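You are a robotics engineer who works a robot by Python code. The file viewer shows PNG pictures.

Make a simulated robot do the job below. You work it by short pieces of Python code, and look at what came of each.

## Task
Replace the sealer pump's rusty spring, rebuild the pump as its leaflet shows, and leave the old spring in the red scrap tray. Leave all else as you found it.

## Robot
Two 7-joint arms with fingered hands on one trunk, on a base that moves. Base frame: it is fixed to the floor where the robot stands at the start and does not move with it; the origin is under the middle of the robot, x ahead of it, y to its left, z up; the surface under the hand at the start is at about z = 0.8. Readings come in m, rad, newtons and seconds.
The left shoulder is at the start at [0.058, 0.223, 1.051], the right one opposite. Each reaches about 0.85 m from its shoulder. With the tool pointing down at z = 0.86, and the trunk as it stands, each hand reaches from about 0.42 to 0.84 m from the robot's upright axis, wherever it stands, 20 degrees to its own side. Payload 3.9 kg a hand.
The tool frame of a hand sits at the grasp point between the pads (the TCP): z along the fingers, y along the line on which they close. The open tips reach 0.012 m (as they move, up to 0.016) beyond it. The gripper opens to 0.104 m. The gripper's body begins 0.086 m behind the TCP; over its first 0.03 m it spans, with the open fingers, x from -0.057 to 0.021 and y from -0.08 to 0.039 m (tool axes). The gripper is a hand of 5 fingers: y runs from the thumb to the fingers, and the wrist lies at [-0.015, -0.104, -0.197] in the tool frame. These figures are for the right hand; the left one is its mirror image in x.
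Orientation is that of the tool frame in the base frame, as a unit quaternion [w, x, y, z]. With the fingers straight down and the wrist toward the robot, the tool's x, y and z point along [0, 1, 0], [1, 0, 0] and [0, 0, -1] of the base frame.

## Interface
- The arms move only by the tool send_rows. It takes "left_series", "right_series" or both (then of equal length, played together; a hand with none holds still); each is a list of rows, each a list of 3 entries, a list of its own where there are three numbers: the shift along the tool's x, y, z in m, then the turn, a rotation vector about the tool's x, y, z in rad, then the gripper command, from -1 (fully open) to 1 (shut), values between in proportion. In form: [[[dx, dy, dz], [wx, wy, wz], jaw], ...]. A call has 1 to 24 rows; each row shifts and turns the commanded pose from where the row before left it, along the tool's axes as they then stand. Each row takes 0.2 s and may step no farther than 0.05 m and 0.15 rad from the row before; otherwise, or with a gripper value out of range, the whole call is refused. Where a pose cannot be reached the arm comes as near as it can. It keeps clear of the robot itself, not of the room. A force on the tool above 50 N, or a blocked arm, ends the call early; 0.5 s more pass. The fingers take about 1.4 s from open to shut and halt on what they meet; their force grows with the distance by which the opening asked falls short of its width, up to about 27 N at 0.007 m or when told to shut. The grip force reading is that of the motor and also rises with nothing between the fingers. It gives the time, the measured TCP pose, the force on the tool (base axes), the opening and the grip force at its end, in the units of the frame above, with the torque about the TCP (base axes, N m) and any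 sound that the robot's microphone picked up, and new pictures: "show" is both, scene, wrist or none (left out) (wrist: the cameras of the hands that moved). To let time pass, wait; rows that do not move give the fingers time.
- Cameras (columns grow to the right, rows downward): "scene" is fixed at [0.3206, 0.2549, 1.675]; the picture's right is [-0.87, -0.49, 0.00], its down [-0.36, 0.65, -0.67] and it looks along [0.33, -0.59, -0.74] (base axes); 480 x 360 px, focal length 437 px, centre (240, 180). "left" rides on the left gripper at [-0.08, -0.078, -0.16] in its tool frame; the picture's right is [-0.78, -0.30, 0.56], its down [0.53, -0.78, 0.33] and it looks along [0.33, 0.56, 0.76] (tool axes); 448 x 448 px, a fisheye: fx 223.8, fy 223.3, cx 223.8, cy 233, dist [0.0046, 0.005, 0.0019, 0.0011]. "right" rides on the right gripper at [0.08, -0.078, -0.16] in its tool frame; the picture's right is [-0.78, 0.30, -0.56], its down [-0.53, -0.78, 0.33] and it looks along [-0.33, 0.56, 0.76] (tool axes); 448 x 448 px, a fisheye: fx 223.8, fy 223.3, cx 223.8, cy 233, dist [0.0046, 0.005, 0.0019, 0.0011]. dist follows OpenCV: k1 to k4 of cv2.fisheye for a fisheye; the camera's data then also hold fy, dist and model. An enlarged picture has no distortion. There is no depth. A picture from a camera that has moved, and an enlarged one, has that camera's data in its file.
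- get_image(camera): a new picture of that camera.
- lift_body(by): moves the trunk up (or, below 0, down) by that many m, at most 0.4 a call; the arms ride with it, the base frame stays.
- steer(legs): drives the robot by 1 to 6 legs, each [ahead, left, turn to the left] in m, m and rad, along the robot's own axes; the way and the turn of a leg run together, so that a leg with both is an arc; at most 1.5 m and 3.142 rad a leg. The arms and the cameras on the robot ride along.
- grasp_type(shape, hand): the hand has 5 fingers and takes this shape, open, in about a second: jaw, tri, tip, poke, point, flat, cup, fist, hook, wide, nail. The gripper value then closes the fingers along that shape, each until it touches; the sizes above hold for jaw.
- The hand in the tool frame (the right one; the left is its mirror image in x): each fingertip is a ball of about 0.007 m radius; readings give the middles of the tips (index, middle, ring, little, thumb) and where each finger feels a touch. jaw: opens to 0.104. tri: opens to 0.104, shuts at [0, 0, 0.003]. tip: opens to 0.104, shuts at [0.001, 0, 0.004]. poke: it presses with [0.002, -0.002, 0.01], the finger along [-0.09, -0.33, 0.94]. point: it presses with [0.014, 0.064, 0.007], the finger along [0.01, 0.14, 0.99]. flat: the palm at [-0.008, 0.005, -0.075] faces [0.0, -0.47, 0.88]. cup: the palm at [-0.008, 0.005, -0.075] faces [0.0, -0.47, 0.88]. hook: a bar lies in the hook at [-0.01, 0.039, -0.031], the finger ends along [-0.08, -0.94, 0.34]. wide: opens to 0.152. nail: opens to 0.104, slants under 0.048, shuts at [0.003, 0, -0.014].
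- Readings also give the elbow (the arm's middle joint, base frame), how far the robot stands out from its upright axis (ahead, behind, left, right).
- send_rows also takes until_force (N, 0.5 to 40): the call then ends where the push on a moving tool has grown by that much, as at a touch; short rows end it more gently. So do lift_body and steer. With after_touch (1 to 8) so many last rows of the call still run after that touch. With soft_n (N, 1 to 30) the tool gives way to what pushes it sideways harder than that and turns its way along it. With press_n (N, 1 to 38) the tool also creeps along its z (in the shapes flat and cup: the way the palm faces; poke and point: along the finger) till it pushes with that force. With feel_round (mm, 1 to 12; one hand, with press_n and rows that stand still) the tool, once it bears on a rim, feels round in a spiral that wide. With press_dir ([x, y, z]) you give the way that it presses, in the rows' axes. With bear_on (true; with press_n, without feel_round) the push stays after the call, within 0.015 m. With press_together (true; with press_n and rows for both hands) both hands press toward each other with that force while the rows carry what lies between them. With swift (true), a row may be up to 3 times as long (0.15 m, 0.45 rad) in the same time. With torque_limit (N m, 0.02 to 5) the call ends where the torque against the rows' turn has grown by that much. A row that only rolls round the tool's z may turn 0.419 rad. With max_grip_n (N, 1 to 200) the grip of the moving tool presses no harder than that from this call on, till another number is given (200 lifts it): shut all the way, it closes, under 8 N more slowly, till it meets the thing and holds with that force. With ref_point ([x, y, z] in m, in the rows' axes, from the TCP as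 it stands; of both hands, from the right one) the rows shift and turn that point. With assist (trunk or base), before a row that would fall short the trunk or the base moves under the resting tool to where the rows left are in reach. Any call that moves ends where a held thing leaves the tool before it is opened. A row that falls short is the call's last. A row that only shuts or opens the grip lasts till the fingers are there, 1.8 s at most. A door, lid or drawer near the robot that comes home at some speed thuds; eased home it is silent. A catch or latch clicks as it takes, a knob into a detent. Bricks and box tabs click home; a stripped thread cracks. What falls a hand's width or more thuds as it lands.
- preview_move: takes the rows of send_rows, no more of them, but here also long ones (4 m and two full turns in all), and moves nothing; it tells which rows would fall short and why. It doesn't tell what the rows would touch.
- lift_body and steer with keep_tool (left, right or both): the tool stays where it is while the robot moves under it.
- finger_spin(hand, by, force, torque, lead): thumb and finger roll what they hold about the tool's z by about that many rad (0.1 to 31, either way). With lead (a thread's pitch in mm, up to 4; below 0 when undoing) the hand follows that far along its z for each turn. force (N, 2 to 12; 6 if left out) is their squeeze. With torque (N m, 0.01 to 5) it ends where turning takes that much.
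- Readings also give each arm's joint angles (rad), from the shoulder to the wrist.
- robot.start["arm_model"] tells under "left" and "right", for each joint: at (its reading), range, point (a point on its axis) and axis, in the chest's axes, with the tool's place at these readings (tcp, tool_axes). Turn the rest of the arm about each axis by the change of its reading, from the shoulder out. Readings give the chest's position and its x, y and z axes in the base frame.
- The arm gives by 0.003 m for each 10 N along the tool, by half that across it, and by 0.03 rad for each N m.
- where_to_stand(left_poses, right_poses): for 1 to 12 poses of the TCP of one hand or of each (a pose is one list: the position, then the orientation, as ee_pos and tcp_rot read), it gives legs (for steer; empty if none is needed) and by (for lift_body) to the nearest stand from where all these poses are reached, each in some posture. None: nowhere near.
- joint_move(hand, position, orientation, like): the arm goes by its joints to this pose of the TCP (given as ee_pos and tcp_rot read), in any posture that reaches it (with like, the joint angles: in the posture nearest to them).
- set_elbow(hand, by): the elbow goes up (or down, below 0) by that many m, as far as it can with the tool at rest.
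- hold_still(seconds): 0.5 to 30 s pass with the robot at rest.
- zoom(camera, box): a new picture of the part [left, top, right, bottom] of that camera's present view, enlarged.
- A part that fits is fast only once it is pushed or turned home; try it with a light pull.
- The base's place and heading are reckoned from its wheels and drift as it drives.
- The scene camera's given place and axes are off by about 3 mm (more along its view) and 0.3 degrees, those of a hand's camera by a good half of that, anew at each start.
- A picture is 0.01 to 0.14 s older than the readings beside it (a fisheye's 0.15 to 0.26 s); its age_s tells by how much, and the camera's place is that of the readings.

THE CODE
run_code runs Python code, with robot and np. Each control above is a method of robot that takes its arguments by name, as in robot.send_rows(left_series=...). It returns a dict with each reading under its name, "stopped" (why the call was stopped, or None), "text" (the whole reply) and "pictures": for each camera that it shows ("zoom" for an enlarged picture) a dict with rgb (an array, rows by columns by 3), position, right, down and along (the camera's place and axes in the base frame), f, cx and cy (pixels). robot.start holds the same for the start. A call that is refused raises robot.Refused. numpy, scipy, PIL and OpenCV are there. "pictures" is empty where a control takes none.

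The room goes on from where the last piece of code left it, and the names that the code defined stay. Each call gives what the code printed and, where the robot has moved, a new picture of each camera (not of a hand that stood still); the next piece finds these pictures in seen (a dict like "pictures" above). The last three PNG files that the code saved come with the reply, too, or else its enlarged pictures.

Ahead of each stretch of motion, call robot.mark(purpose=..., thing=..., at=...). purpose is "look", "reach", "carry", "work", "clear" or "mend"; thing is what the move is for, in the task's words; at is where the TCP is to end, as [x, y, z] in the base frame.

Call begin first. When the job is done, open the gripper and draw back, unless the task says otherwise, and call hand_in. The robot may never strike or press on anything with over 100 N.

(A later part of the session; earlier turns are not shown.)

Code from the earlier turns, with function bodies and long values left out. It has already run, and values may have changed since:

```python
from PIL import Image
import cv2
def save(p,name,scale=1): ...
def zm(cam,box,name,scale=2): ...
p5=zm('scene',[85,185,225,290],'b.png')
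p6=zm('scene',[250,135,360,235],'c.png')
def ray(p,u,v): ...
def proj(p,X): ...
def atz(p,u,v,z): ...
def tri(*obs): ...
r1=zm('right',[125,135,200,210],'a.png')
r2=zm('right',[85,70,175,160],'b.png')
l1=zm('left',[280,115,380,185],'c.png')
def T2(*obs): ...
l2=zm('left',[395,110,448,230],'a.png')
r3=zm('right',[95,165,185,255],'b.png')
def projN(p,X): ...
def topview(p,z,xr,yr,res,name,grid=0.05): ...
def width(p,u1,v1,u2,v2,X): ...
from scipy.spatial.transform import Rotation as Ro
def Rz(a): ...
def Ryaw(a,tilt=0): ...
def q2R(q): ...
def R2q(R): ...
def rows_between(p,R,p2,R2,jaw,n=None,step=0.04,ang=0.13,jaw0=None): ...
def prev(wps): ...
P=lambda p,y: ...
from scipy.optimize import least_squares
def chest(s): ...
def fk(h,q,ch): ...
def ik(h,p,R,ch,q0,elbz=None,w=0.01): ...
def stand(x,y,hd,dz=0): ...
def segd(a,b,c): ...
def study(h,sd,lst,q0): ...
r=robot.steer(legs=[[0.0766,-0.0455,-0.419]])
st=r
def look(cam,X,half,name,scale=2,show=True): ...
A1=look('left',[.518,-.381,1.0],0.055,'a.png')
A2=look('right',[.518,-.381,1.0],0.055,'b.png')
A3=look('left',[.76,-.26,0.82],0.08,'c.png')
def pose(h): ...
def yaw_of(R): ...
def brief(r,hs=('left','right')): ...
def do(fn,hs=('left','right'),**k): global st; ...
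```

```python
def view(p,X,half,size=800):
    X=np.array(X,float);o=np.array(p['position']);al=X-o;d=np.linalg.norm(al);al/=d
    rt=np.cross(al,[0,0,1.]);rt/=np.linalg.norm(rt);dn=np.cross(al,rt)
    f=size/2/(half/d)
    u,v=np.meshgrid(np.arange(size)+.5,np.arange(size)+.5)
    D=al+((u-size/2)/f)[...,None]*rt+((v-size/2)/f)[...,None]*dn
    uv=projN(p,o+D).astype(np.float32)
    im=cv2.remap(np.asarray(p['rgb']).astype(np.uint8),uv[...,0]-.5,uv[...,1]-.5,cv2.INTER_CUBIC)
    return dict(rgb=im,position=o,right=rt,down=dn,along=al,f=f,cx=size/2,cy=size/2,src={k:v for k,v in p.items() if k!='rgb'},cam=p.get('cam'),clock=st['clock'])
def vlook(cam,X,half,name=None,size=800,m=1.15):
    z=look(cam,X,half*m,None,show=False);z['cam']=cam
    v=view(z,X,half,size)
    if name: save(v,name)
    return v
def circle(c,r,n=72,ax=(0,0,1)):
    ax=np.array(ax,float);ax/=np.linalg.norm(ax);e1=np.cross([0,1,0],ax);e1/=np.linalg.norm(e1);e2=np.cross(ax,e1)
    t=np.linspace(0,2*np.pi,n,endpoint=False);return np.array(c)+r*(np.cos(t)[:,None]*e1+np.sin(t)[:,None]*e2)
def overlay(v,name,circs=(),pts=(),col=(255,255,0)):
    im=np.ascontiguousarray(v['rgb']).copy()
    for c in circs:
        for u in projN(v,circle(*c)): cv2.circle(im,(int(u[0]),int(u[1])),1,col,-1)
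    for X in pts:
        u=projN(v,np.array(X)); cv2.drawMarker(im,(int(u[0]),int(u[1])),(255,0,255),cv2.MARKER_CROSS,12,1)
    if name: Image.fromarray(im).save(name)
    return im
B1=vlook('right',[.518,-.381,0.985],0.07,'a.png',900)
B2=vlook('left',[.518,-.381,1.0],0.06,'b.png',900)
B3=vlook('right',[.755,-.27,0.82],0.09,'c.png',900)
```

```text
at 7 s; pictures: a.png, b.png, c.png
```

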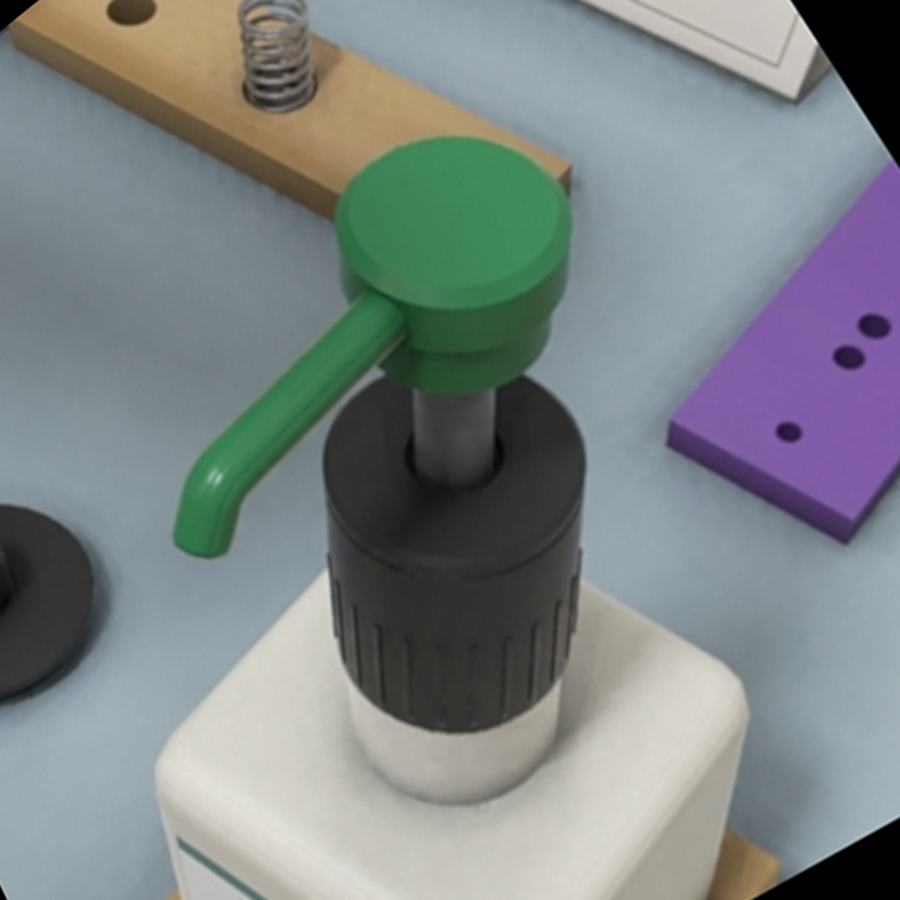

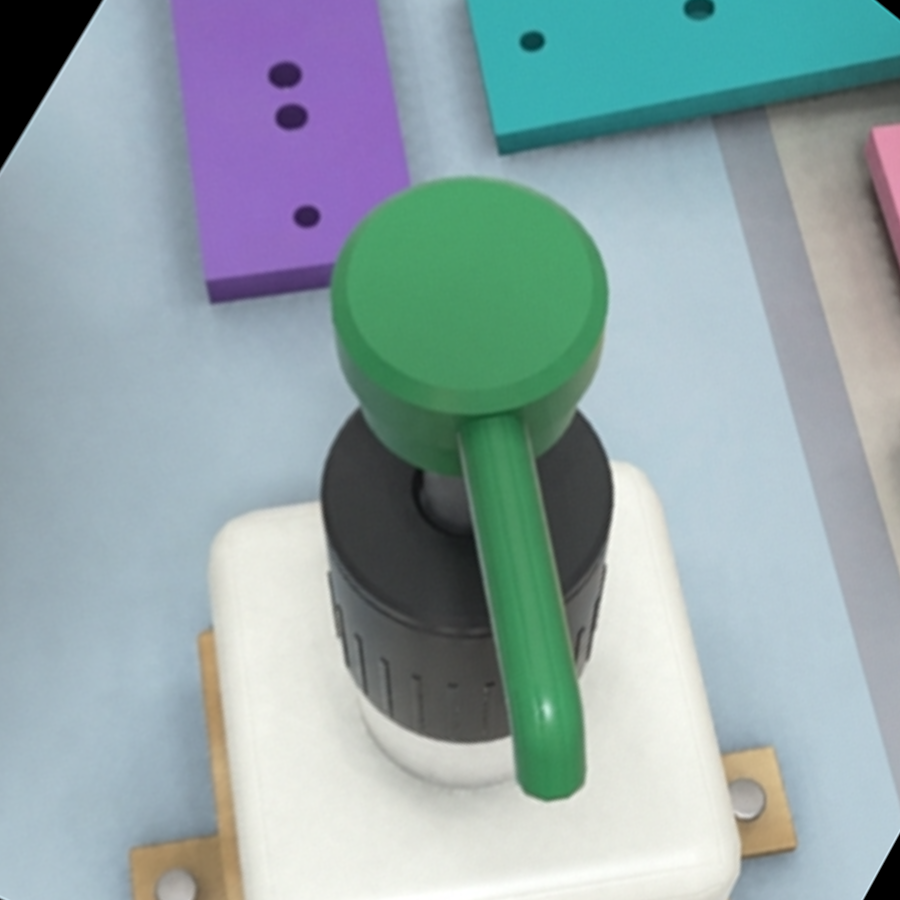

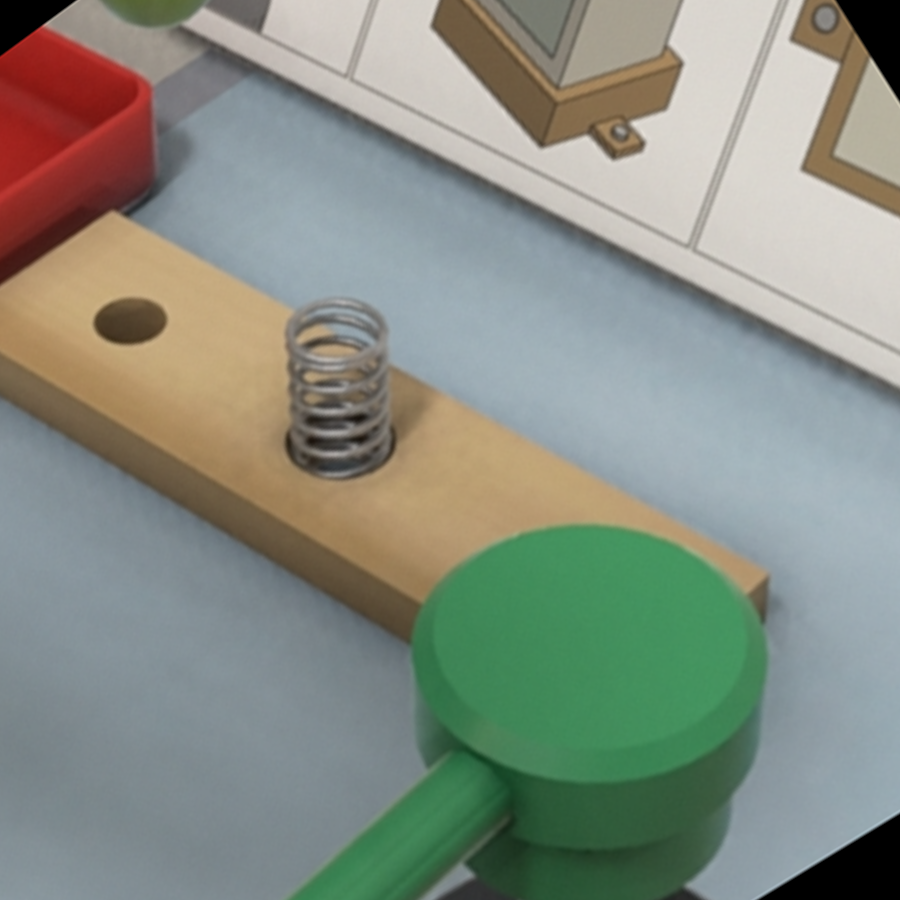

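```python
Xh,e=tri((B1,454,211),(B2,470,283));print('headtop',Xh,e)
Xc,e=tri((B1,454,458),(B2,467,487));print('collartop',Xc,e)
print('spout',tri((B1,201,540),(B2,551,778)))
print('purple hole',tri((B1,789,432),(B2,307,216)), 'corner',tri((B1,667,447),(B2,211,302)))
print('spring',tri((B3,337,330),(A3,323/2,478/2)),'hole',tri((B3,341,441),(A3,417/2,523/2)),'small',tri((B3,130,321),(A3,191/2,712/2)))
ax=(Xh+Xc)/2
def front_z(v,row,r,ax,col=None):
    # height of the nearest point of a circle of radius r round the axis, seen at this row
    d=np.array(v['position'][:2])-ax[:2];d/=np.linalg.norm(d)
    zs=np.linspace(0.78,1.15,3701);Pp=np.c_[np.tile(ax[:2]+d*r,(len(zs),1)),zs]
    return zs[np.argmin(abs(projN(v,Pp)[:,1]-row))]
def rad(v,u1,u2,row,X): return width(v,u1*2,row*2,u2*2,row*2,X)/2
rh=rad(B1,335,572,225,Xh);rc=rad(B1,323,587,465,Xc);rhub=rad(B1,358,550,320,Xh-[0,0,.02]);rs=rad(B1,414,496,420,Xc+[0,0,.005]);rn=rad(B1,350,560,710,Xc-[0,0,.065]);rho=rad(B1,405,504,455,Xc)
print(rh,rc,rhub,rs,rn,rho)
print('head chamfer',front_z(B1,308,rh,ax),'head lower',front_z(B1,353,rh,ax),'hub bottom',front_z(B1,393,rhub,ax),'collar top',front_z(B1,572,rc,ax),'collar bottom',front_z(B1,733,rc,ax),'shoulder',front_z(B1,803,rn,ax))
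```

```text
headtop [ 0.5165 -0.3827  1.0412] [0.0009244888004411532, 0.000924488800441241]
collartop [ 0.5167 -0.3829  0.9867] [0.0011235004004164376, 0.0011235004004163628]
spout (array([ 0.4648, -0.3665,  1.0266]), [0.0005510198828784457, 0.0005510198828783896])
purple hole (array([ 0.6798, -0.4209,  0.8108]), [0.0011358450955530701, 0.0011358450955530313]) corner (array([ 0.675 , -0.3902,  0.7976]), [0.0013573868932995133, 0.0013573868932995033])
spring (array([ 0.7636, -0.243 ,  0.8374]), [0.0015130748768751052, 0.0015130748768752784]) hole (array([ 0.7656, -0.2424,  0.8056]), [0.0017970641744258394, 0.0017970641744260462]) small (array([ 0.7845, -0.1839,  0.8046]), [0.0018821528090969626, 0.0018821528090968392])
0.01578741476102595 0.02033499484640982 0.013528570658292584 0.006248611639970236 0.018774252643837492 0.007639204816528496
head chamfer 1.0385 head lower 1.0293999999999999 hub bottom 1.0182 collar top 0.9841 collar bottom 0.9358 shoulder 0.9078999999999999
at 7 s; pictures: none, as the robot has not moved
```

```python
from scipy.spatial.transform import Slerp
from scipy.interpolate import PchipInterpolator
JAW={'left':-1.0,'right':-1.0}
def jw(w): return float(np.clip(1-2*w/0.104,-1,1))
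def plan(h,wps,n=None,v=0.035,w=0.125,start=None):
    p,R=pose(h) if start is None else start
    Ps=[p];Rs=[R];Js=[JAW[h]]
    for x in wps:
        Ps.append(np.array(x[0],float));Rs.append(Rs[-1] if len(x)<2 or x[1] is None else x[1]);Js.append(Js[-1] if len(x)<3 or x[2] is None else x[2])
    d=[max(np.linalg.norm(Ps[i+1]-Ps[i])/v,np.linalg.norm(Ro.from_matrix(Rs[i].T@Rs[i+1]).as_rotvec())/w,0.7) for i in range(len(wps))]
    s=np.r_[0,np.cumsum(d)]
    if n is None: n=int(np.ceil(s[-1]*1.12))+1
    k=np.minimum(np.arange(n)+1,np.arange(n)[::-1]+1);sp=np.minimum(k/2.0,1.0) if n>3 else np.ones(n)
    t=np.cumsum(sp)/sp.sum()*s[-1];t[-1]=s[-1]
    PP=PchipInterpolator(s,np.array(Ps))(t);RR=Slerp(s,Ro.from_matrix(np.array(Rs)))(np.minimum(t,s[-1])).as_matrix();JJ=np.interp(t,s,Js)
    rows=[]
    for a,b,j in zip(PP,RR,JJ):
        rows.append([(R.T@(a-p)).tolist(),Ro.from_matrix(R.T@b).as_rotvec().tolist(),float(j)]);p,R=a,b
    return rows
def okrows(rows): return all(np.linalg.norm(r[0])<=0.0499 and np.linalg.norm(r[1])<=0.1499 for r in rows)
def mk(left=None,right=None,n=None,**k):
    W={h:x for h,x in (('left',left),('right',right)) if x}
    if n is None: n=max(len(plan(h,x,**k)) for h,x in W.items())
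    while True:
        S={h+'_series':plan(h,x,n=n,**k) for h,x in W.items()}
        if all(okrows(s) for s in S.values()): return S
        n+=1
def send(S,**k):
    hs=tuple(x.split('_')[0] for x in S)
    r=do(robot.send_rows,hs,**S,**k)
    for h in hs: JAW[h]=S[h+'_series'][-1][2]
    return r
def go(left=None,right=None,n=None,v=0.035,w=0.125,**k):
    S=mk(left,right,n,v=v,w=w)
    t=robot.preview_move(**S)['text']
    if 'fall short' in t: print('NOT SENT',t);return None
    return send(S,**k)
def still(h,n,j=None): return {h+'_series':[[[0,0,0],[0,0,0],JAW[h] if j is None else j]]*n}
AX=np.array([0.5166,-0.3828])
robot.mark(purpose='reach',thing='pump head',at=[0.5166,-0.3828,1.0365])
go(left=[([*AX,1.072],Ryaw(-100),jw(0.06)),([*AX,1.052],None,None)],right=[([0.415,-0.52,1.055],Ryaw(15),jw(0.075))])
C1=vlook('left',[*AX,1.035],0.05,'a.png',800);C2=vlook('right',[*AX,1.035],0.06,'b.png',800)
```

```text
t 10.8 stopped: None
left [0.5163, -0.3822, 1.0545] yaw -100.1 z [-0.002  0.    -1.   ] F [-0.7, 0.6, 0.4] T [-0.02, -0.03, 0.02] w 0.0611 g 0.0
   tips [[-0.0093, 0.0367, 0.0034], [0.0084, 0.0366, 0.0034], [0.0248, -0.0069, -0.055], [0.036, -0.0091, -0.0623], [-0.0004, -0.0378, 0.0027]] q [1.855, 0.014, -1.016, 1.068, 1.567, -1.487, -0.246] elb [0.5, -0.0199, 1.1008]
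right [0.4162, -0.5183, 1.0536] yaw 15.1 z [-0.     0.003 -1.   ] F [-1.4, 0.3, 0.7] T [0.01, -0.01, -0.03] w 0.0754 g 0.1
   tips [[0.0064, 0.0439, 0.0041], [-0.011, 0.0442, 0.0044], [-0.027, 0.0455, 0.0007], [-0.0429, 0.0441, -0.0134], [0.0006, -0.0459, 0.0024]] q [1.737, 1.016, -0.887, 1.702, 1.649, -1.6, 0.033] elb [0.0834, -0.6088, 1.0646]
  > left joints allow a turn about the tool's z of: [0.698, -2.094]
  > right joints allow a turn about the tool's z of: [2.967, -1.396]
at 11 s; pictures: scene, right, left, a.png, b.png
```

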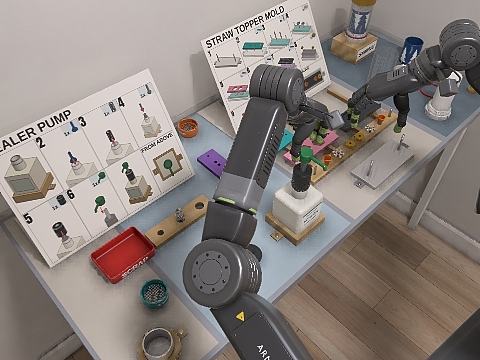

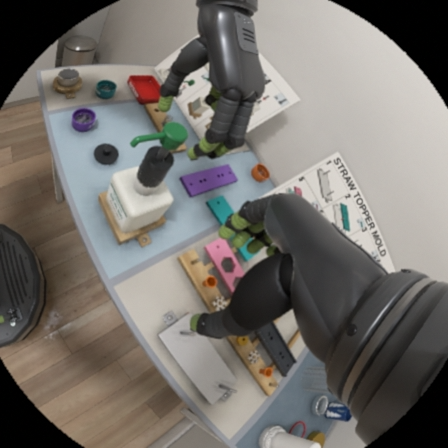

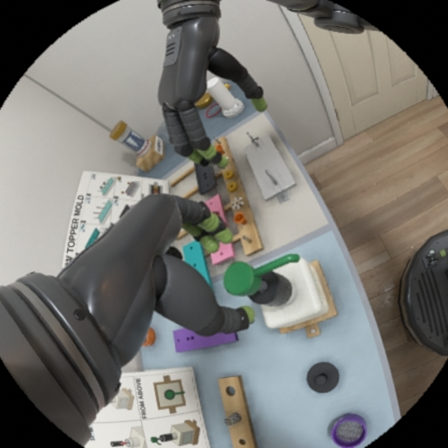

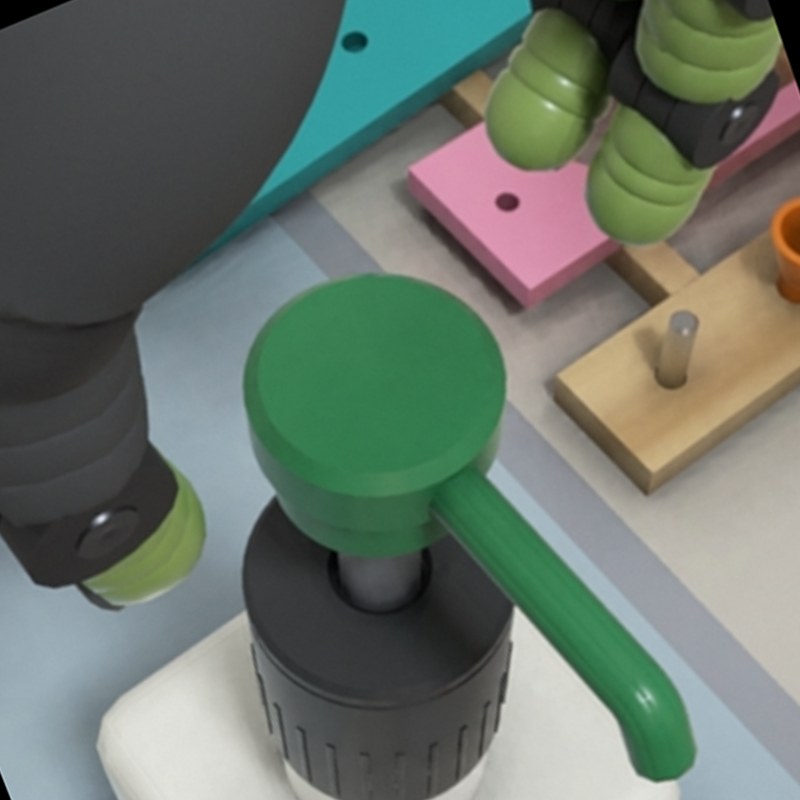

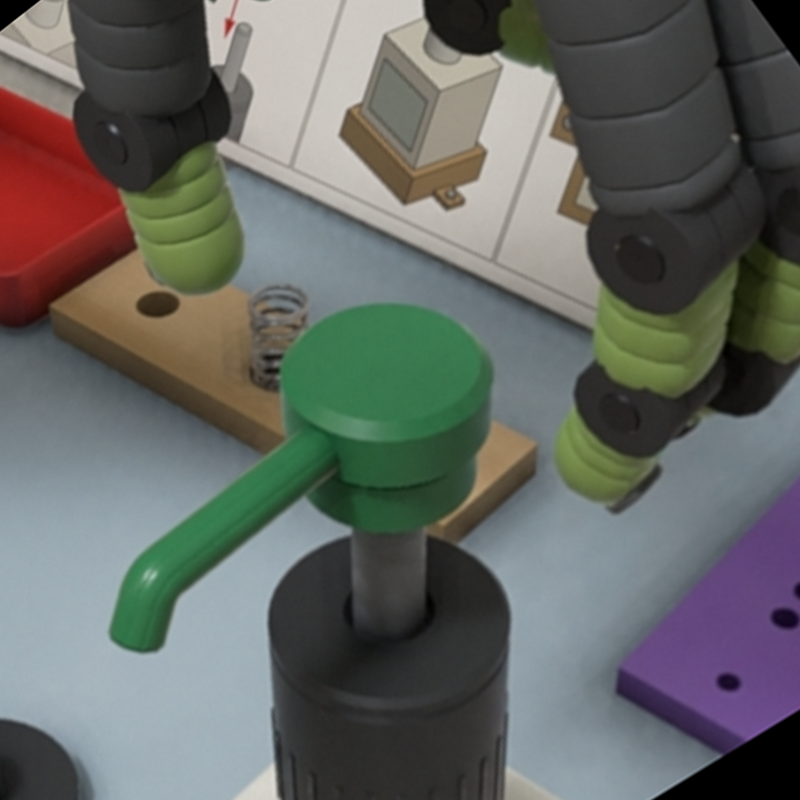

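```python
def tipsW(h,s=None):
    s=s or st;return np.array(s[h+'_ee_pos'])+np.array(s[h+'_fingertips'])@q2R(s[h+'_tcp_rot']).T
def ballcircs(v,h,idx=(0,1,4),r=0.007): return [(t,r,40,t-v['position']) for t in tipsW(h)[list(idx)]]
print(tri((C1,375,372),(C2,387,361)),tri((C1,379,572),(C2,389,608)))
print(tri((C1,375,372),(B2,470,283)),tri((C2,387,361),(B1,454,211),(r1,310,117.5)))
overlay(C1,'a.png',ballcircs(C1,'left')+[([*AX,1.0412],0.0138)]);overlay(C2,'b.png',ballcircs(C2,'left')+[([*AX,1.0412],0.0138)])
C3=vlook('scene',[*AX,1.035],0.06,None,800);overlay(C3,'c.png',ballcircs(C3,'left')+[([*AX,1.0412],0.0138)])
sC=st
```

```text
(array([ 0.5185, -0.3806,  1.0412]), [0.0008298447103176873, 0.000829844710317802]) (array([ 0.5186, -0.3803,  0.987 ]), [0.00027639267848840904, 0.0002763926784884888])
(array([ 0.5228, -0.3861,  1.0316]), [6.121641074447652e-05, 6.121641074463033e-05]) (array([ 0.5208, -0.3793,  1.0367]), [0.0012918961526823276, 0.001765700538989498, 0.0008964980019034312])
at 11 s; pictures: a.png, b.png, c.png
```

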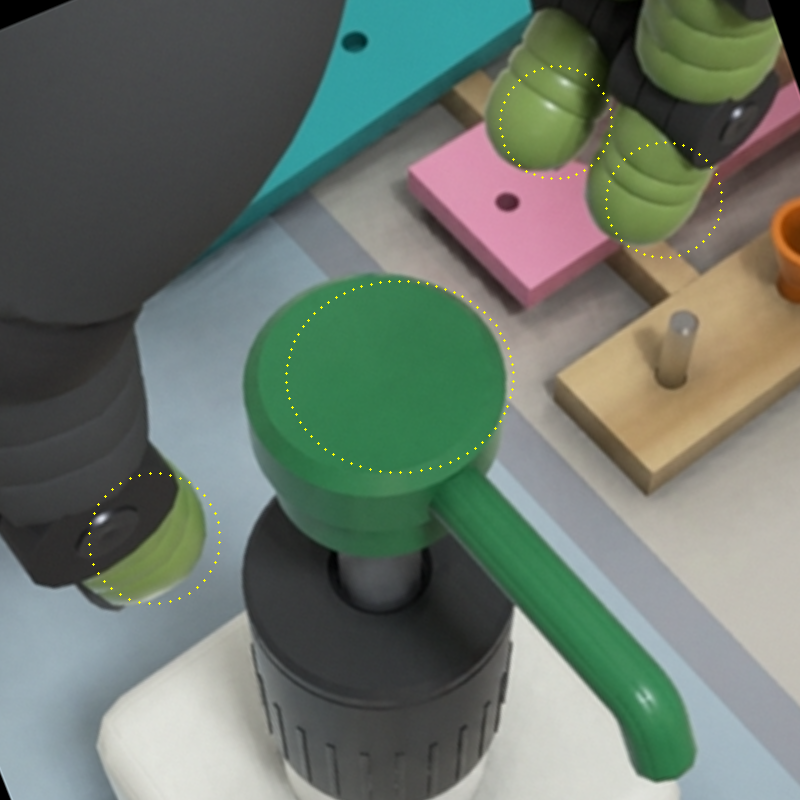

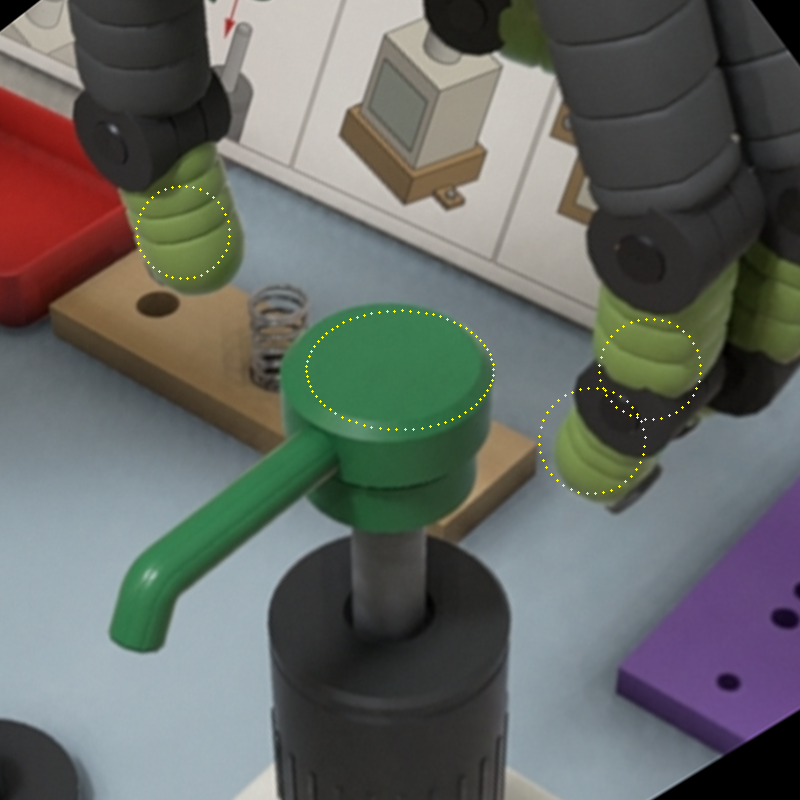

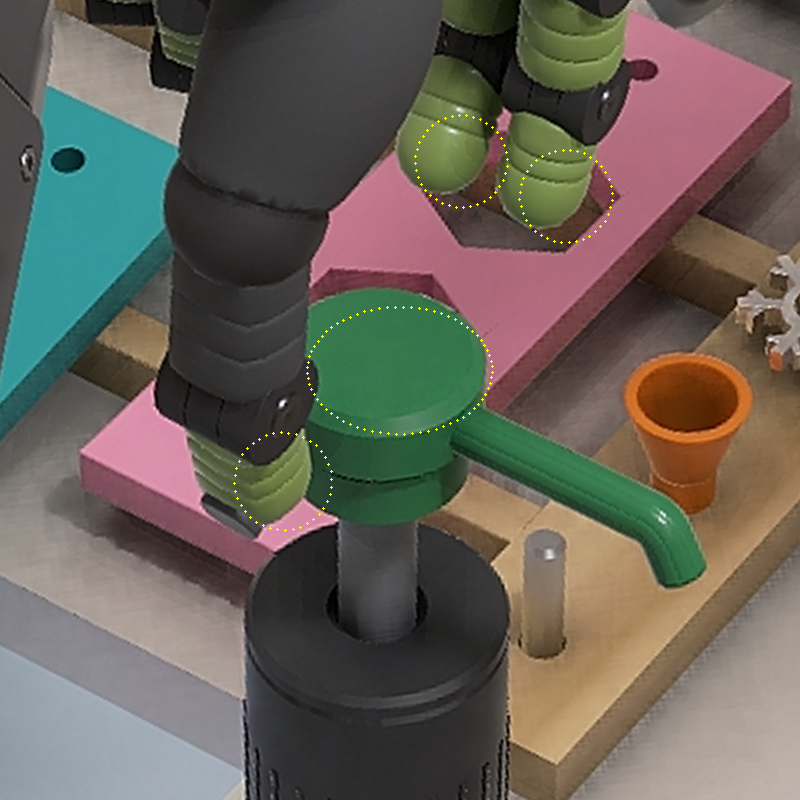

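```python
OBS=[];TIP=[]
def ob(p,cam,grp,d,sc=1,sig=0.0003):
    for nm,(u,v) in d.items(): OBS.append((dict((k,x) for k,x in p.items() if k!='rgb'),cam,grp,nm,u/sc,v/sc,sig))
def obtip(p,cam,grp,h,s,d):
    for i,(u,v) in d.items(): TIP.append((dict((k,x) for k,x in p.items() if k!='rgb'),cam,grp,tipsW(h,s)[i],u,v))
ob(p6,'scene','s',dict(head=(486,120),col=(466,247),teal=(84,198),purp=(39,354),pink=(406,164),pin=(556,226)),2)
ob(p5,'scene','s',dict(big=(785,142),small=(519,327),cb=(892,160),ct=(892,139),cback=(807,63),spr=(647,180),mid=(655,234),cl=(492,420)),2)
ob(r1,'right','r0',dict(head=(620,235),big=(374,99),cb=(372,264),ct=(386,232),purp=(680,559),purpc=(702,693)),2)
ob(r2,'right','r0',dict(big=(731,752),small=(531,523),spr=(648,584),cl=(428,475)),2)
ob(r3,'right','r0',dict(screw=(628,724)),2)
ob(l1,'left','l0',dict(big=(551,405),small=(174,574),cb=(690,440),ct=(691,410),cback=(632,305),spr=(339,438),cl=(111,660)),2)
ob(l2,'left','l0',dict(teal=(553,545),purp=(469,630),screwL=(494,818)),2,0.001)
ob(A1,'left','lA',dict(head=(325,318),teal=(250,102),purp=(150,353),screw=(857,608)),2)
ob(A3,'left','lA',dict(big=(658,323),small=(191,712),cb=(881,343),ct=(847,318),cback=(724,127),spr=(323,478),mid=(417,523)),2)
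ob(A2,'right','rA',dict(head=(555,528),cback=(761,783)),2,0.001)
ob(B1,'right','rB',dict(head=(454,211),col=(454,458),purp=(789,432),purpc=(848,543),cback=(571,166)))
ob(B3,'right','rB',dict(spr=(337,330),mid=(341,441),small=(130,321)))
ob(B2,'left','lB',dict(head=(470,283),col=(467,487),purp=(307,216),teal=(532,41),screw=(746,798),screwL=(176,888)))
ob(C1,'left','lC',dict(head=(375,372),col=(379,572),pink=(507,202),pin=(684,320)))
ob(C2,'right','rC',dict(head=(387,361),col=(389,608),purp=(728,682),small=(158,304),cback=(537,446)))
ob(C3,'scene','s',dict(col=(378,601),pin=(545,541)))
obtip(C1,'left','lC','left',sC,{0:(640,191),1:(539,118),4:(143,538)})
obtip(C2,'right','rC','left',sC,{4:(195,245),0:(602,455)})
obtip(C3,'scene','s','left',sC,{0:(542,186),1:(442,150),4:(265,478)})
CAL={c:np.zeros(6) for c in('left','right','scene')};PRE=np.zeros(3);GRP={};LM={}
def realR(p): s=p.get('src',p);return np.array([s['right'],s['down'],s['along']]).T
def corr(p,cam,cal=None,pre=None,g=None):
    cal=CAL[cam] if cal is None else cal
    Rc=realR(p);dR=Ro.from_rotvec(Rc@cal[3:]).as_matrix();o=np.array(p['position'])+Rc@cal[:3]
    if g is not None:
        G=Ro.from_rotvec(g[3:]).as_matrix();arm=Rc@np.array([0,0,0.18]);o=o+g[:3]+arm-G@arm;dR=G@dR
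    if pre is not None:
        G=Ro.from_rotvec([0,0,pre[2]]).as_matrix();o=G@o+[pre[0],pre[1],0];dR=G@dR
    q=dict(p);q['position']=o
    for k in('right','down','along'): q[k]=dR@np.array(p[k])
    return q
def BA(verbose=True):
    global PRE
    names=sorted({o[3] for o in OBS});grps=sorted({o[2] for o in OBS+TIP}-{'s'})
    for n in names:
        if n not in LM: LM[n]=tri(*[(o[0],o[4],o[5]) for o in OBS if o[3]==n])[0]
    x0=np.r_[CAL['left'],CAL['right'],CAL['scene'],PRE,np.concatenate([GRP.get(g,np.zeros(6)) for g in grps]),np.concatenate([LM[n] for n in names])]
    def un(x):
        c=dict(left=x[:6],right=x[6:12],scene=x[12:18]);G={g:x[21+6*i:27+6*i] for i,g in enumerate(grps)};k=21+6*len(grps)
        return c,x[18:21],G,{n:x[k+3*i:k+3*i+3] for i,n in enumerate(names)}
    def res(x,rep=False):
        c,pre,G,L=un(x);out=[];cache={}
        def e(p,cam,grp,X,u,v):
            key=(cam,grp,float(p['f']),float(p['cx']),tuple(p['along']))
            if key not in cache: cache[key]=corr(p,cam,c[cam],pre if grp in('s','l0','r0') else None,G.get(grp))
            q=cache[key];o,d=ray(q,u,v);w=X-o;return w-d*(w@d),np.linalg.norm(w)
        for p,cam,grp,nm,u,v,sig in OBS:
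            r_,dist=e(p,cam,grp,L[nm],u,v);out+=list(r_/(sig*max(1,dist/0.5)))
            if rep and np.linalg.norm(r_)>0.0008: print('  res',cam,grp,nm,round(np.linalg.norm(r_)*1000,1))
        for p,cam,grp,X,u,v in TIP:
            r_,dist=e(p,cam,grp,X,u,v);out+=list(r_/0.0008)
            if rep: print('  tip',cam,grp,round(np.linalg.norm(r_)*1000,1),end=';')
        for k in('left','right'): out+=list(c[k]/np.array([.0017]*3+[.003]*3))
        out+=list(c['scene']/np.array([.003,.003,.006]+[.0052]*3))+list(pre/np.array([.003,.003,.005]))
        for g in grps: out+=list(G[g]/np.array([.0004]*3+[.0015]*3))
        return np.array(out)
    s=least_squares(res,x0,x_scale=0.001,loss='soft_l1',f_scale=2.0,max_nfev=15)
    c,PRE,G,L=un(s.x);CAL.update(c);GRP.update(G);LM.update(L)
    if verbose:
        res(s.x,True);print('\ncost',s.cost,len(s.fun));print(CAL,PRE);print(L)
BA()
```

```text
res scene s spr 0.8
  res right rA head 2.1
  res right rA cback 2.2
  tip left lC 1.8;  tip left lC 0.8;  tip left lC 0.6;  tip right rC 1.7;  tip right rC 1.0;  tip scene s 1.2;  tip scene s 0.4;  tip scene s 0.8;
cost 52.411751973251995 312
{'left': array([-0.0002,  0.0004,  0.0016, -0.    , -0.0014,  0.0015]), 'right': array([ 0.0001, -0.0024, -0.0009, -0.0006,  0.0009,  0.0032]), 'scene': array([ 0.0022, -0.0007,  0.0037, -0.0048, -0.0001, -0.0039])} [ 0.     -0.0024 -0.0005]
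{'big': array([ 0.7428, -0.3006,  0.8136]), 'cb': array([ 0.7102, -0.3215,  0.8005]), 'cback': array([ 0.7569, -0.3363,  0.8135]), 'cl': array([ 0.7637, -0.1513,  0.8134]), 'col': array([ 0.5167, -0.3807,  0.9909]), 'ct': array([ 0.7102, -0.3215,  0.8132]), 'head': array([ 0.5167, -0.3808,  1.0439]), 'mid': array([ 0.7611, -0.2433,  0.8133]), 'pin': array([ 0.5356, -0.5476,  0.8381]), 'pink': array([ 0.6031, -0.5662,  0.8211]), 'purp': array([ 0.6812, -0.4188,  0.8127]), 'purpc': array([ 0.6566, -0.4411,  0.805 ]), 'screw': array([ 0.4991, -0.4422,  0.8083]), 'screwL': array([ 0.5381, -0.3208,  0.8058]), 'small': array([ 0.7789, -0.1863,  0.8136]), 'spr': array([ 0.7599, -0.2435,  0.8438]), 'teal': array([ 0.705 , -0.4967,  0.8128])}
at 11 s; pictures: none, as the robot has not moved
```

```python
AX=np.array([0.5167,-0.3808])
def vl(cam,X,half,name=None,size=800):
    z=look(cam,X,half*1.2,None,show=False);z['cam']=cam
    zc=corr(z,cam,pre=PRE if cam=='scene' else None)
    v=view(zc,X,half,size);v['raw']=z
    if name: save(v,name)
    return v
go(left=[([*AX,1.039],Ryaw(-100),jw(0.048))],n=3)
send(still('left',1,1.0))
D1=vl('left',[*AX,1.03],0.045,'a.png');D2=vl('right',[*AX,1.03],0.045,'b.png')
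```

```text
t 11.9 stopped: None
left [0.5168, -0.3815, 1.0358] yaw -100.1 z [-0.002  0.    -1.   ] F [-0.1, -0.3, 0.1] T [0.05, -0.04, -0.02] w 0.0447 g 0.0
   tips [[-0.0083, 0.029, 0.0042], [0.0083, 0.0286, 0.0034], [0.0251, -0.0066, -0.0567], [0.0372, -0.008, -0.062], [-0.0004, -0.0278, 0.0029]] q [1.817, 0.031, -1.025, 1.115, 1.55, -1.468, -0.234] elb [0.5044, -0.0154, 1.0888]
  > left joints allow a turn about the tool's z of: [0.698, -2.094]
t 13.8 stopped: None
left [0.5166, -0.3815, 1.0358] yaw -100.1 z [-0.002  0.    -1.   ] F [-0.7, -0.7, 0.5] T [0.01, 0.0, 0.0] w 0.0221 g 27.2
   tips [[-0.0097, 0.0177, 0.0036], [0.0084, 0.0188, 0.0029], [0.0253, -0.0071, -0.0599], [0.0361, -0.0081, -0.0668], [-0.0003, -0.0197, 0.002]] q [1.817, 0.031, -1.025, 1.115, 1.55, -1.468, -0.234] elb [0.5044, -0.0154, 1.0888]
  > left_mean force: [0.04, 0.07, 0.15]
  > left_touch: [[-0.0086, 0.0146, 0.0034], [0.0062, 0.0155, 0.0025], -, -, [-0.0007, -0.0152, 0.0036]]
  > right_mean force: [0.13, -0.1, 0.14]
  > left joints allow a turn about the tool's z of: [0.698, -2.094]
at 14 s; pictures: scene, left, a.png, b.png
```

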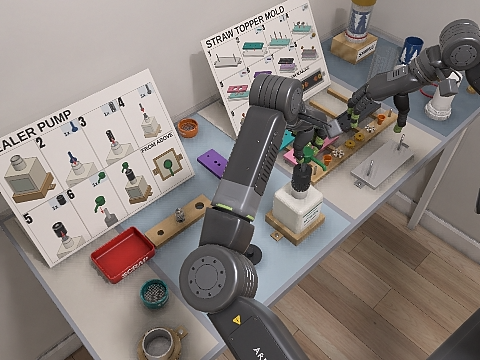

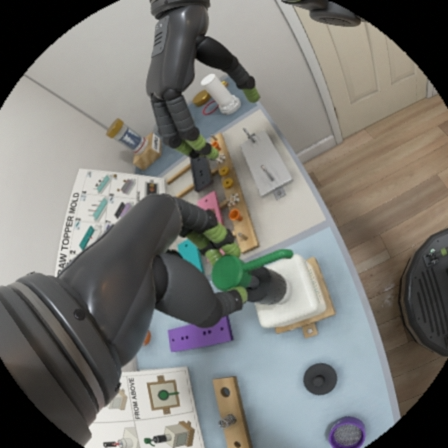

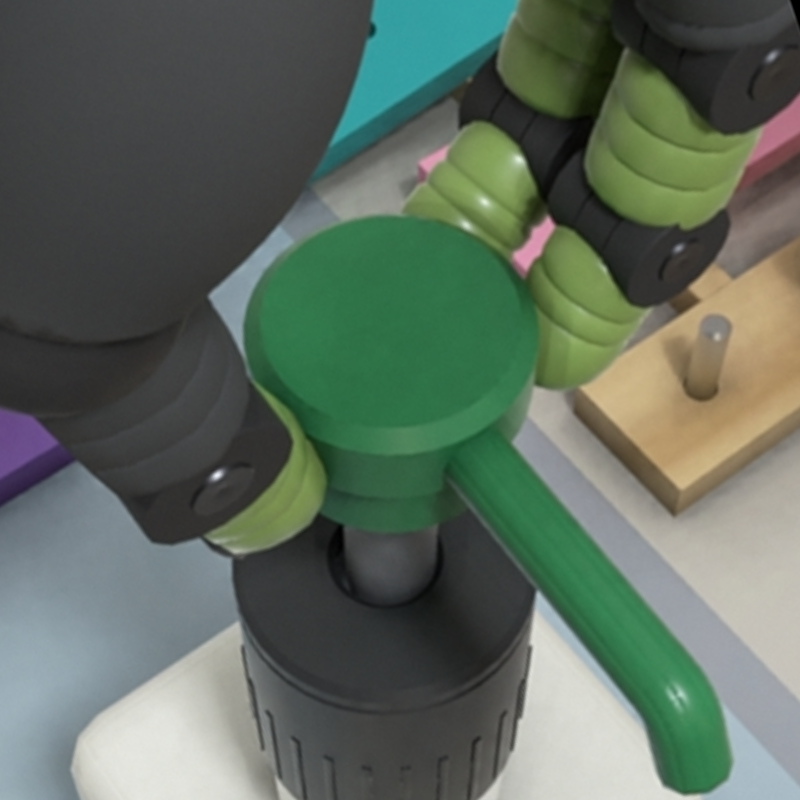

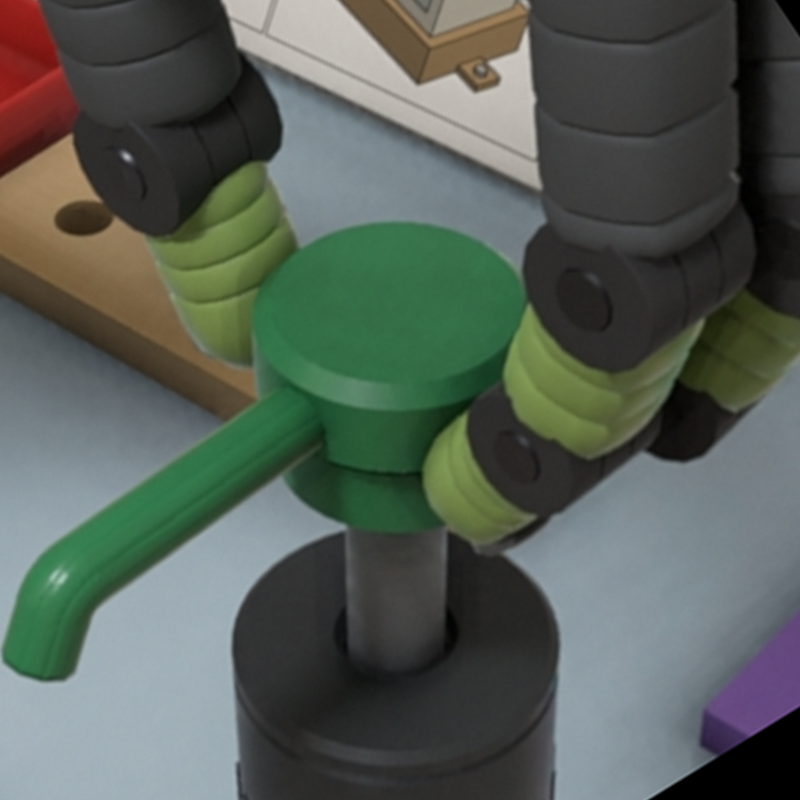

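```python
CMD={h:pose(h) for h in('left','right')}
CMD['left']=(np.array([0.5169,-0.3814,1.0365]),Ryaw(-100))
_plan=plan
def plan(h,wps,n=None,v=0.035,w=0.125,start=None): return _plan(h,wps,n=n,v=v,w=w,start=start or CMD[h])
def send(S,**k):
    hs=tuple(x.split('_')[0] for x in S)
    r=do(robot.send_rows,hs,**S,**k)
    for h in hs:
        JAW[h]=S[h+'_series'][-1][2]
        p,R=CMD[h]
        for row in S[h+'_series']: p=p+R@np.array(row[0]);R=R@Ro.from_rotvec(row[1]).as_matrix()
        CMD[h]=(p,R)
        if r['stopped'] or 'press_n' in k or 'soft_n' in k: CMD[h]=pose(h)
        print('   cmd-meas',h,np.round((CMD[h][0]-pose(h)[0])*1000,1))
    return r
HEAD_ON=pose('left')
robot.mark(purpose='work',thing='pump head',at=[0.5167,-0.381,1.072])
send({'left_series':[[[0,0,-0.003],[0,0,0],1.0]]*12},until_force=35)
D1=vl('left',[*AX,1.04],0.055,'a.png');D2=vl('right',[*AX,1.03],0.06,'b.png')
```

```text
t 16.6 stopped: None
left [0.5177, -0.3808, 1.0732] yaw -100.1 z [-0.002  0.    -1.   ] F [0.6, 1.0, 0.4] T [0.01, 0.0, 0.0] w 0.0217 g 27.3
   tips [[-0.0096, 0.0196, 0.0037], [0.0094, 0.0176, 0.0028], [0.0245, -0.0043, -0.0659], [0.0373, -0.0055, -0.0711], [-0.0003, -0.0197, 0.002]] q [1.89, -0.003, -0.991, 1.026, 1.574, -1.52, -0.257] elb [0.4958, -0.0263, 1.1136]
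  > left_touch: [[-0.0069, 0.0152, 0.0036], [0.0081, 0.0141, 0.0029], -, -, [0.0004, -0.0156, 0.0026]]
  > left joints allow a turn about the tool's z of: [0.524, -1.92]
  > heard: pop
   cmd-meas left [-0.8 -0.6 -0.7]
at 17 s; pictures: scene, left, a.png, b.png
```

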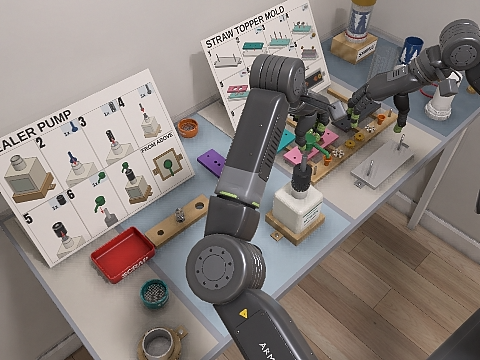

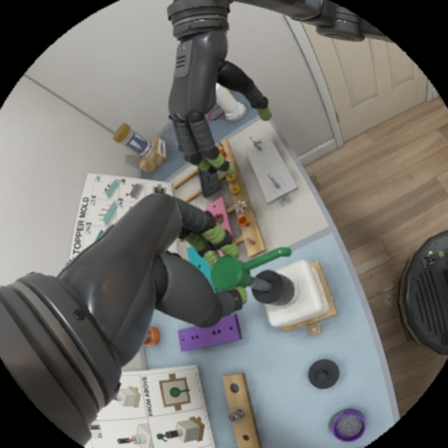

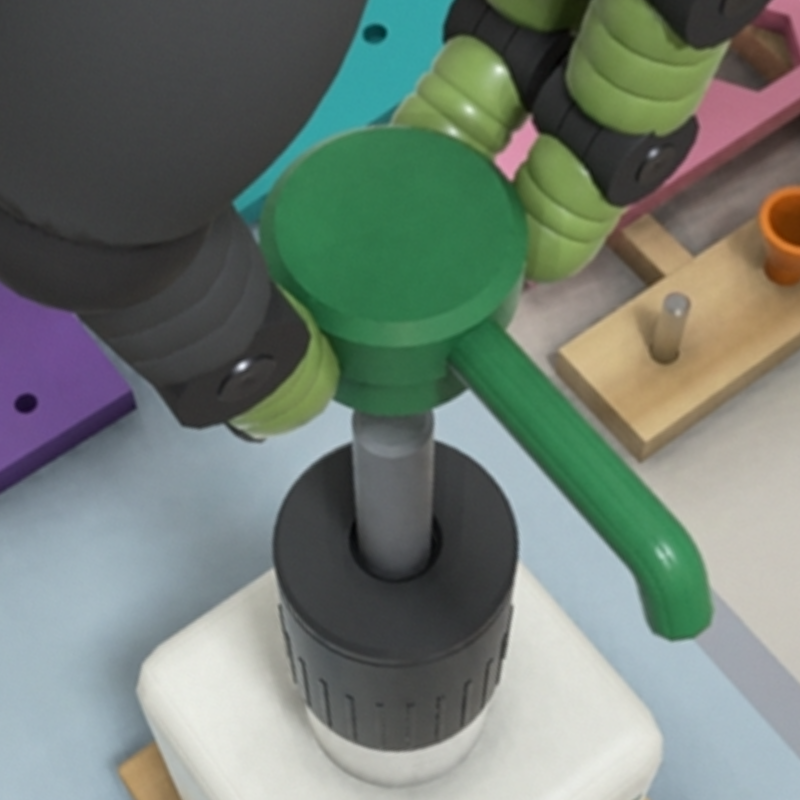

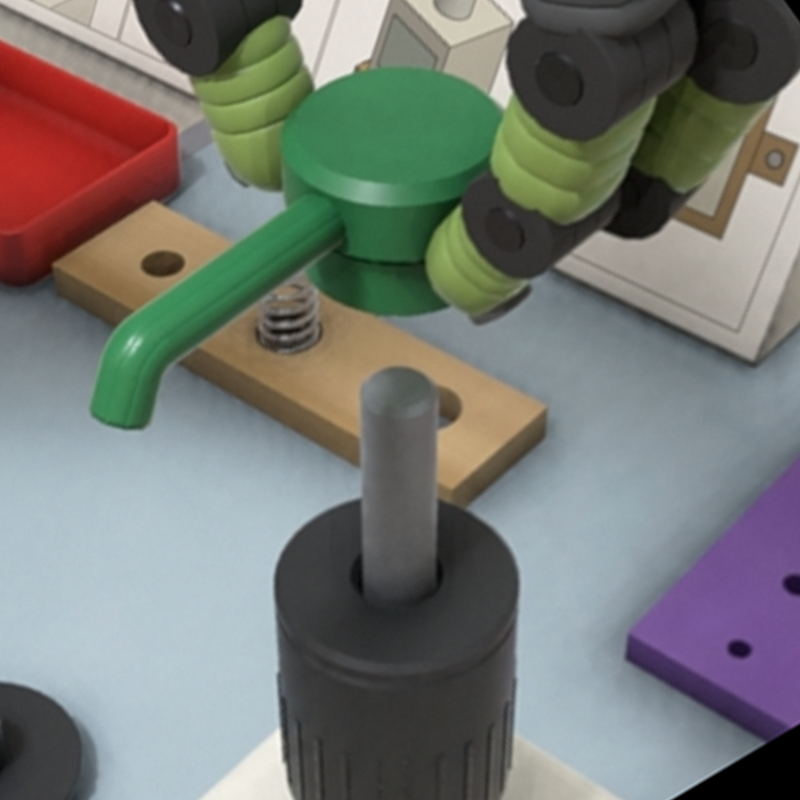

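```python
print('stem top',tri((D1,393,425),(D2,399,388)))
HP=np.array([0.67,-0.215])
robot.mark(purpose='carry',thing='pump head',at=[0.67,-0.215,0.8153])
go(left=[([0.60,-0.295,1.05],None),([0.665,-0.222,0.92],None),([*HP,0.824],None)])
send({'left_series':[[[0,0,0.002],[0,0,0],1.0]]*7},until_force=2.5)
D1=vl('left',[*HP,0.815],0.06,'a.png')
```

```text
stem top (array([ 0.5176, -0.3805,  1.0318]), [0.00026689616492826064, 0.0002668961649282766])
t 19.8 stopped: None
left [0.6718, -0.2132, 0.8241] yaw -100.1 z [-0.002  0.    -1.   ] F [0.0, -0.3, -0.1] T [0.01, 0.0, -0.03] w 0.022 g 27.3
   tips [[-0.0088, 0.0189, 0.0039], [0.0094, 0.0176, 0.0028], [0.0252, -0.0046, -0.0645], [0.0373, -0.0055, -0.0711], [0.001, -0.0203, 0.0031]] q [1.396, 0.464, -1.002, 1.173, 1.56, -1.333, -0.761] elb [0.5251, 0.1234, 0.959]
  > left_touch: [[-0.0061, 0.0149, 0.0038], [0.0075, 0.0143, 0.0039], -, -, [0.0021, -0.0152, 0.0027]]
  > left joints allow a turn about the tool's z of: [0.698, -3.316]
   cmd-meas left [-1.8 -1.8 -0.1]
t 21.7 stopped: stopped in row 7 (left hand): the force on the tool changed by as much as was asked; the commanded pose now lies on the row's line, as far along as the tool got
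left [0.6705, -0.2135, 0.8167] yaw -100.1 z [-0.004  0.002 -1.   ] F [1.3, -0.6, 0.9] T [0.01, 0.02, 0.0] w 0.0223 g 27.0
   tips [[-0.0074, 0.0193, 0.0042], [0.0094, 0.0176, 0.0028], [0.0252, -0.0046, -0.0645], [0.0373, -0.0055, -0.0711], [0.001, -0.0203, 0.0031]] q [1.382, 0.464, -1.0, 1.176, 1.555, -1.325, -0.764] elb [0.5236, 0.1248, 0.9559]
  > left_touch: [[-0.0063, 0.0145, 0.004], [0.0074, 0.0156, 0.0031], -, -, [0.0002, -0.0152, 0.0027]]
  > left joints allow a turn about the tool's z of: [0.873, -3.316]
  > stopped in row 7 (left hand): the force on the tool changed by as much as was asked; the commanded pose now lies on the row's line, as far along as the tool got
   cmd-meas left [0. 0. 0.]
at 22 s; pictures: scene, left, a.png
```

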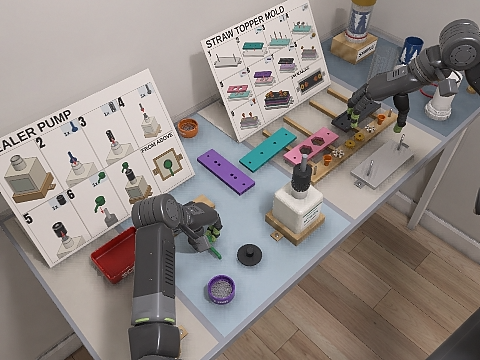

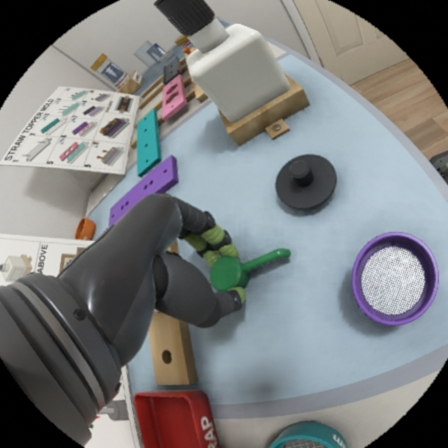

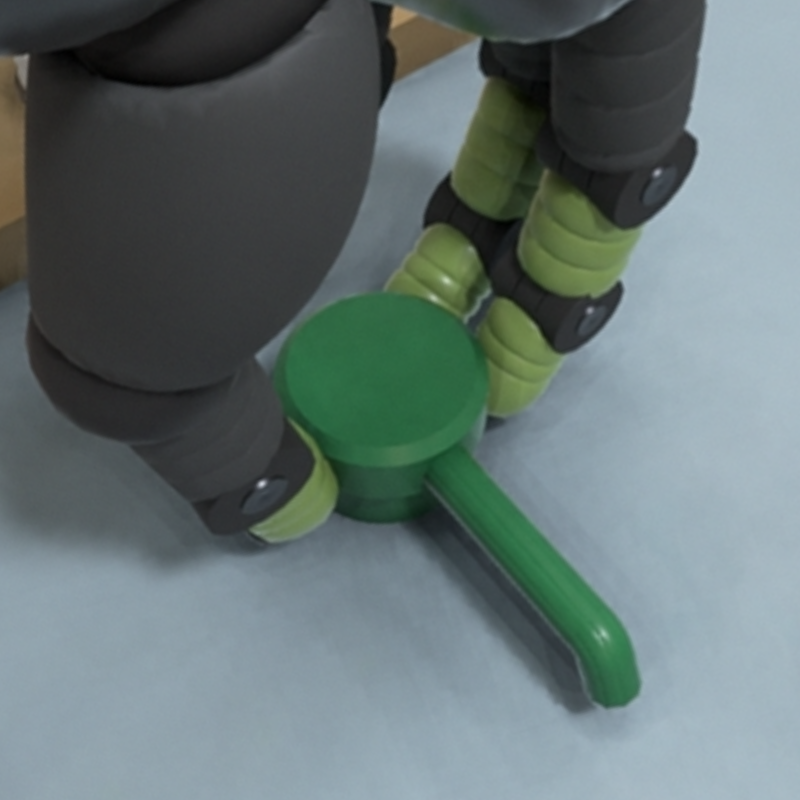

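```python
HEAD_PARK=pose('left')
CMD['left']=(CMD['left'][0],Ryaw(-100))
robot.mark(purpose='clear',thing='pump head',at=[0.67,-0.2,0.96])
send(still('left',1,jw(0.05)))
go(left=[([0.6705,-0.2135,0.86],None),([0.67,-0.195,0.96],None)])
robot.mark(purpose='reach',thing='pump collar',at=[0.5167,-0.3808,0.985])
do(robot.grasp_type,('right',),shape='tip',hand='right');JAW['right']=-1
E1=vl('left',[*AX,0.98],0.07,'a.png');E2=vl('scene',[*AX,0.98],0.07,'b.png');E3=vl('left',[*HP,0.815],0.06,'c.png')
```

```text
t 23.4 stopped: None
left [0.6705, -0.2132, 0.8164] yaw -100.1 z [-0.004  0.002 -1.   ] F [0.4, -0.9, 0.2] T [0.03, -0.01, 0.05] w 0.0502 g 0.0
   tips [[-0.0087, 0.0314, 0.0041], [0.0095, 0.0319, 0.0042], [0.0257, -0.0065, -0.057], [0.0369, -0.008, -0.062], [-0.0001, -0.0342, 0.0033]] q [1.382, 0.464, -1.0, 1.176, 1.553, -1.323, -0.764] elb [0.5248, 0.1276, 0.9561]
  > left_mean force: [0.03, -0.15, 0.64]
  > right_mean force: [0.09, -0.07, 0.01]
  > left joints allow a turn about the tool's z of: [0.873, -3.316]
   cmd-meas left [ 0.  -0.3  0.3]
t 25.4 stopped: None
left [0.6686, -0.1959, 0.9606] yaw -100.0 z [-0.004  0.002 -1.   ] F [0.0, 0.1, 0.3] T [-0.02, 0.02, 0.02] w 0.0502 g 0.1
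   tips [[-0.0087, 0.0314, 0.0041], [0.0095, 0.0319, 0.0042], [0.0256, -0.007, -0.0548], [0.0358, -0.0088, -0.0619], [-0.0001, -0.0342, 0.0033]] q [1.627, 0.476, -0.944, 1.175, 1.646, -1.546, -0.646] elb [0.5372, 0.1233, 1.0269]
  > left joints allow a turn about the tool's z of: [0.873, -3.316]
   cmd-meas left [ 1.4  0.9 -0.6]
t 26.3 stopped: None
right [0.4163, -0.5187, 1.0535] yaw 15.0 z [-0.     0.003 -1.   ] F [-0.2, -0.1, -0.6] T [-0.02, -0.01, -0.01] w 0.0994 g 0.1
   tips [[0.0009, 0.0579, 0.0018], [-0.009, -0.0042, -0.0452], [-0.0242, -0.0082, -0.0507], [-0.0367, -0.0092, -0.0565], [-0.0002, -0.0592, 0.0016]] q [1.74, 1.018, -0.885, 1.7, 1.651, -1.602, 0.03] elb [0.0865, -0.606, 1.0634]
at 26 s; pictures: scene, right, left, a.png, b.png, c.png
```

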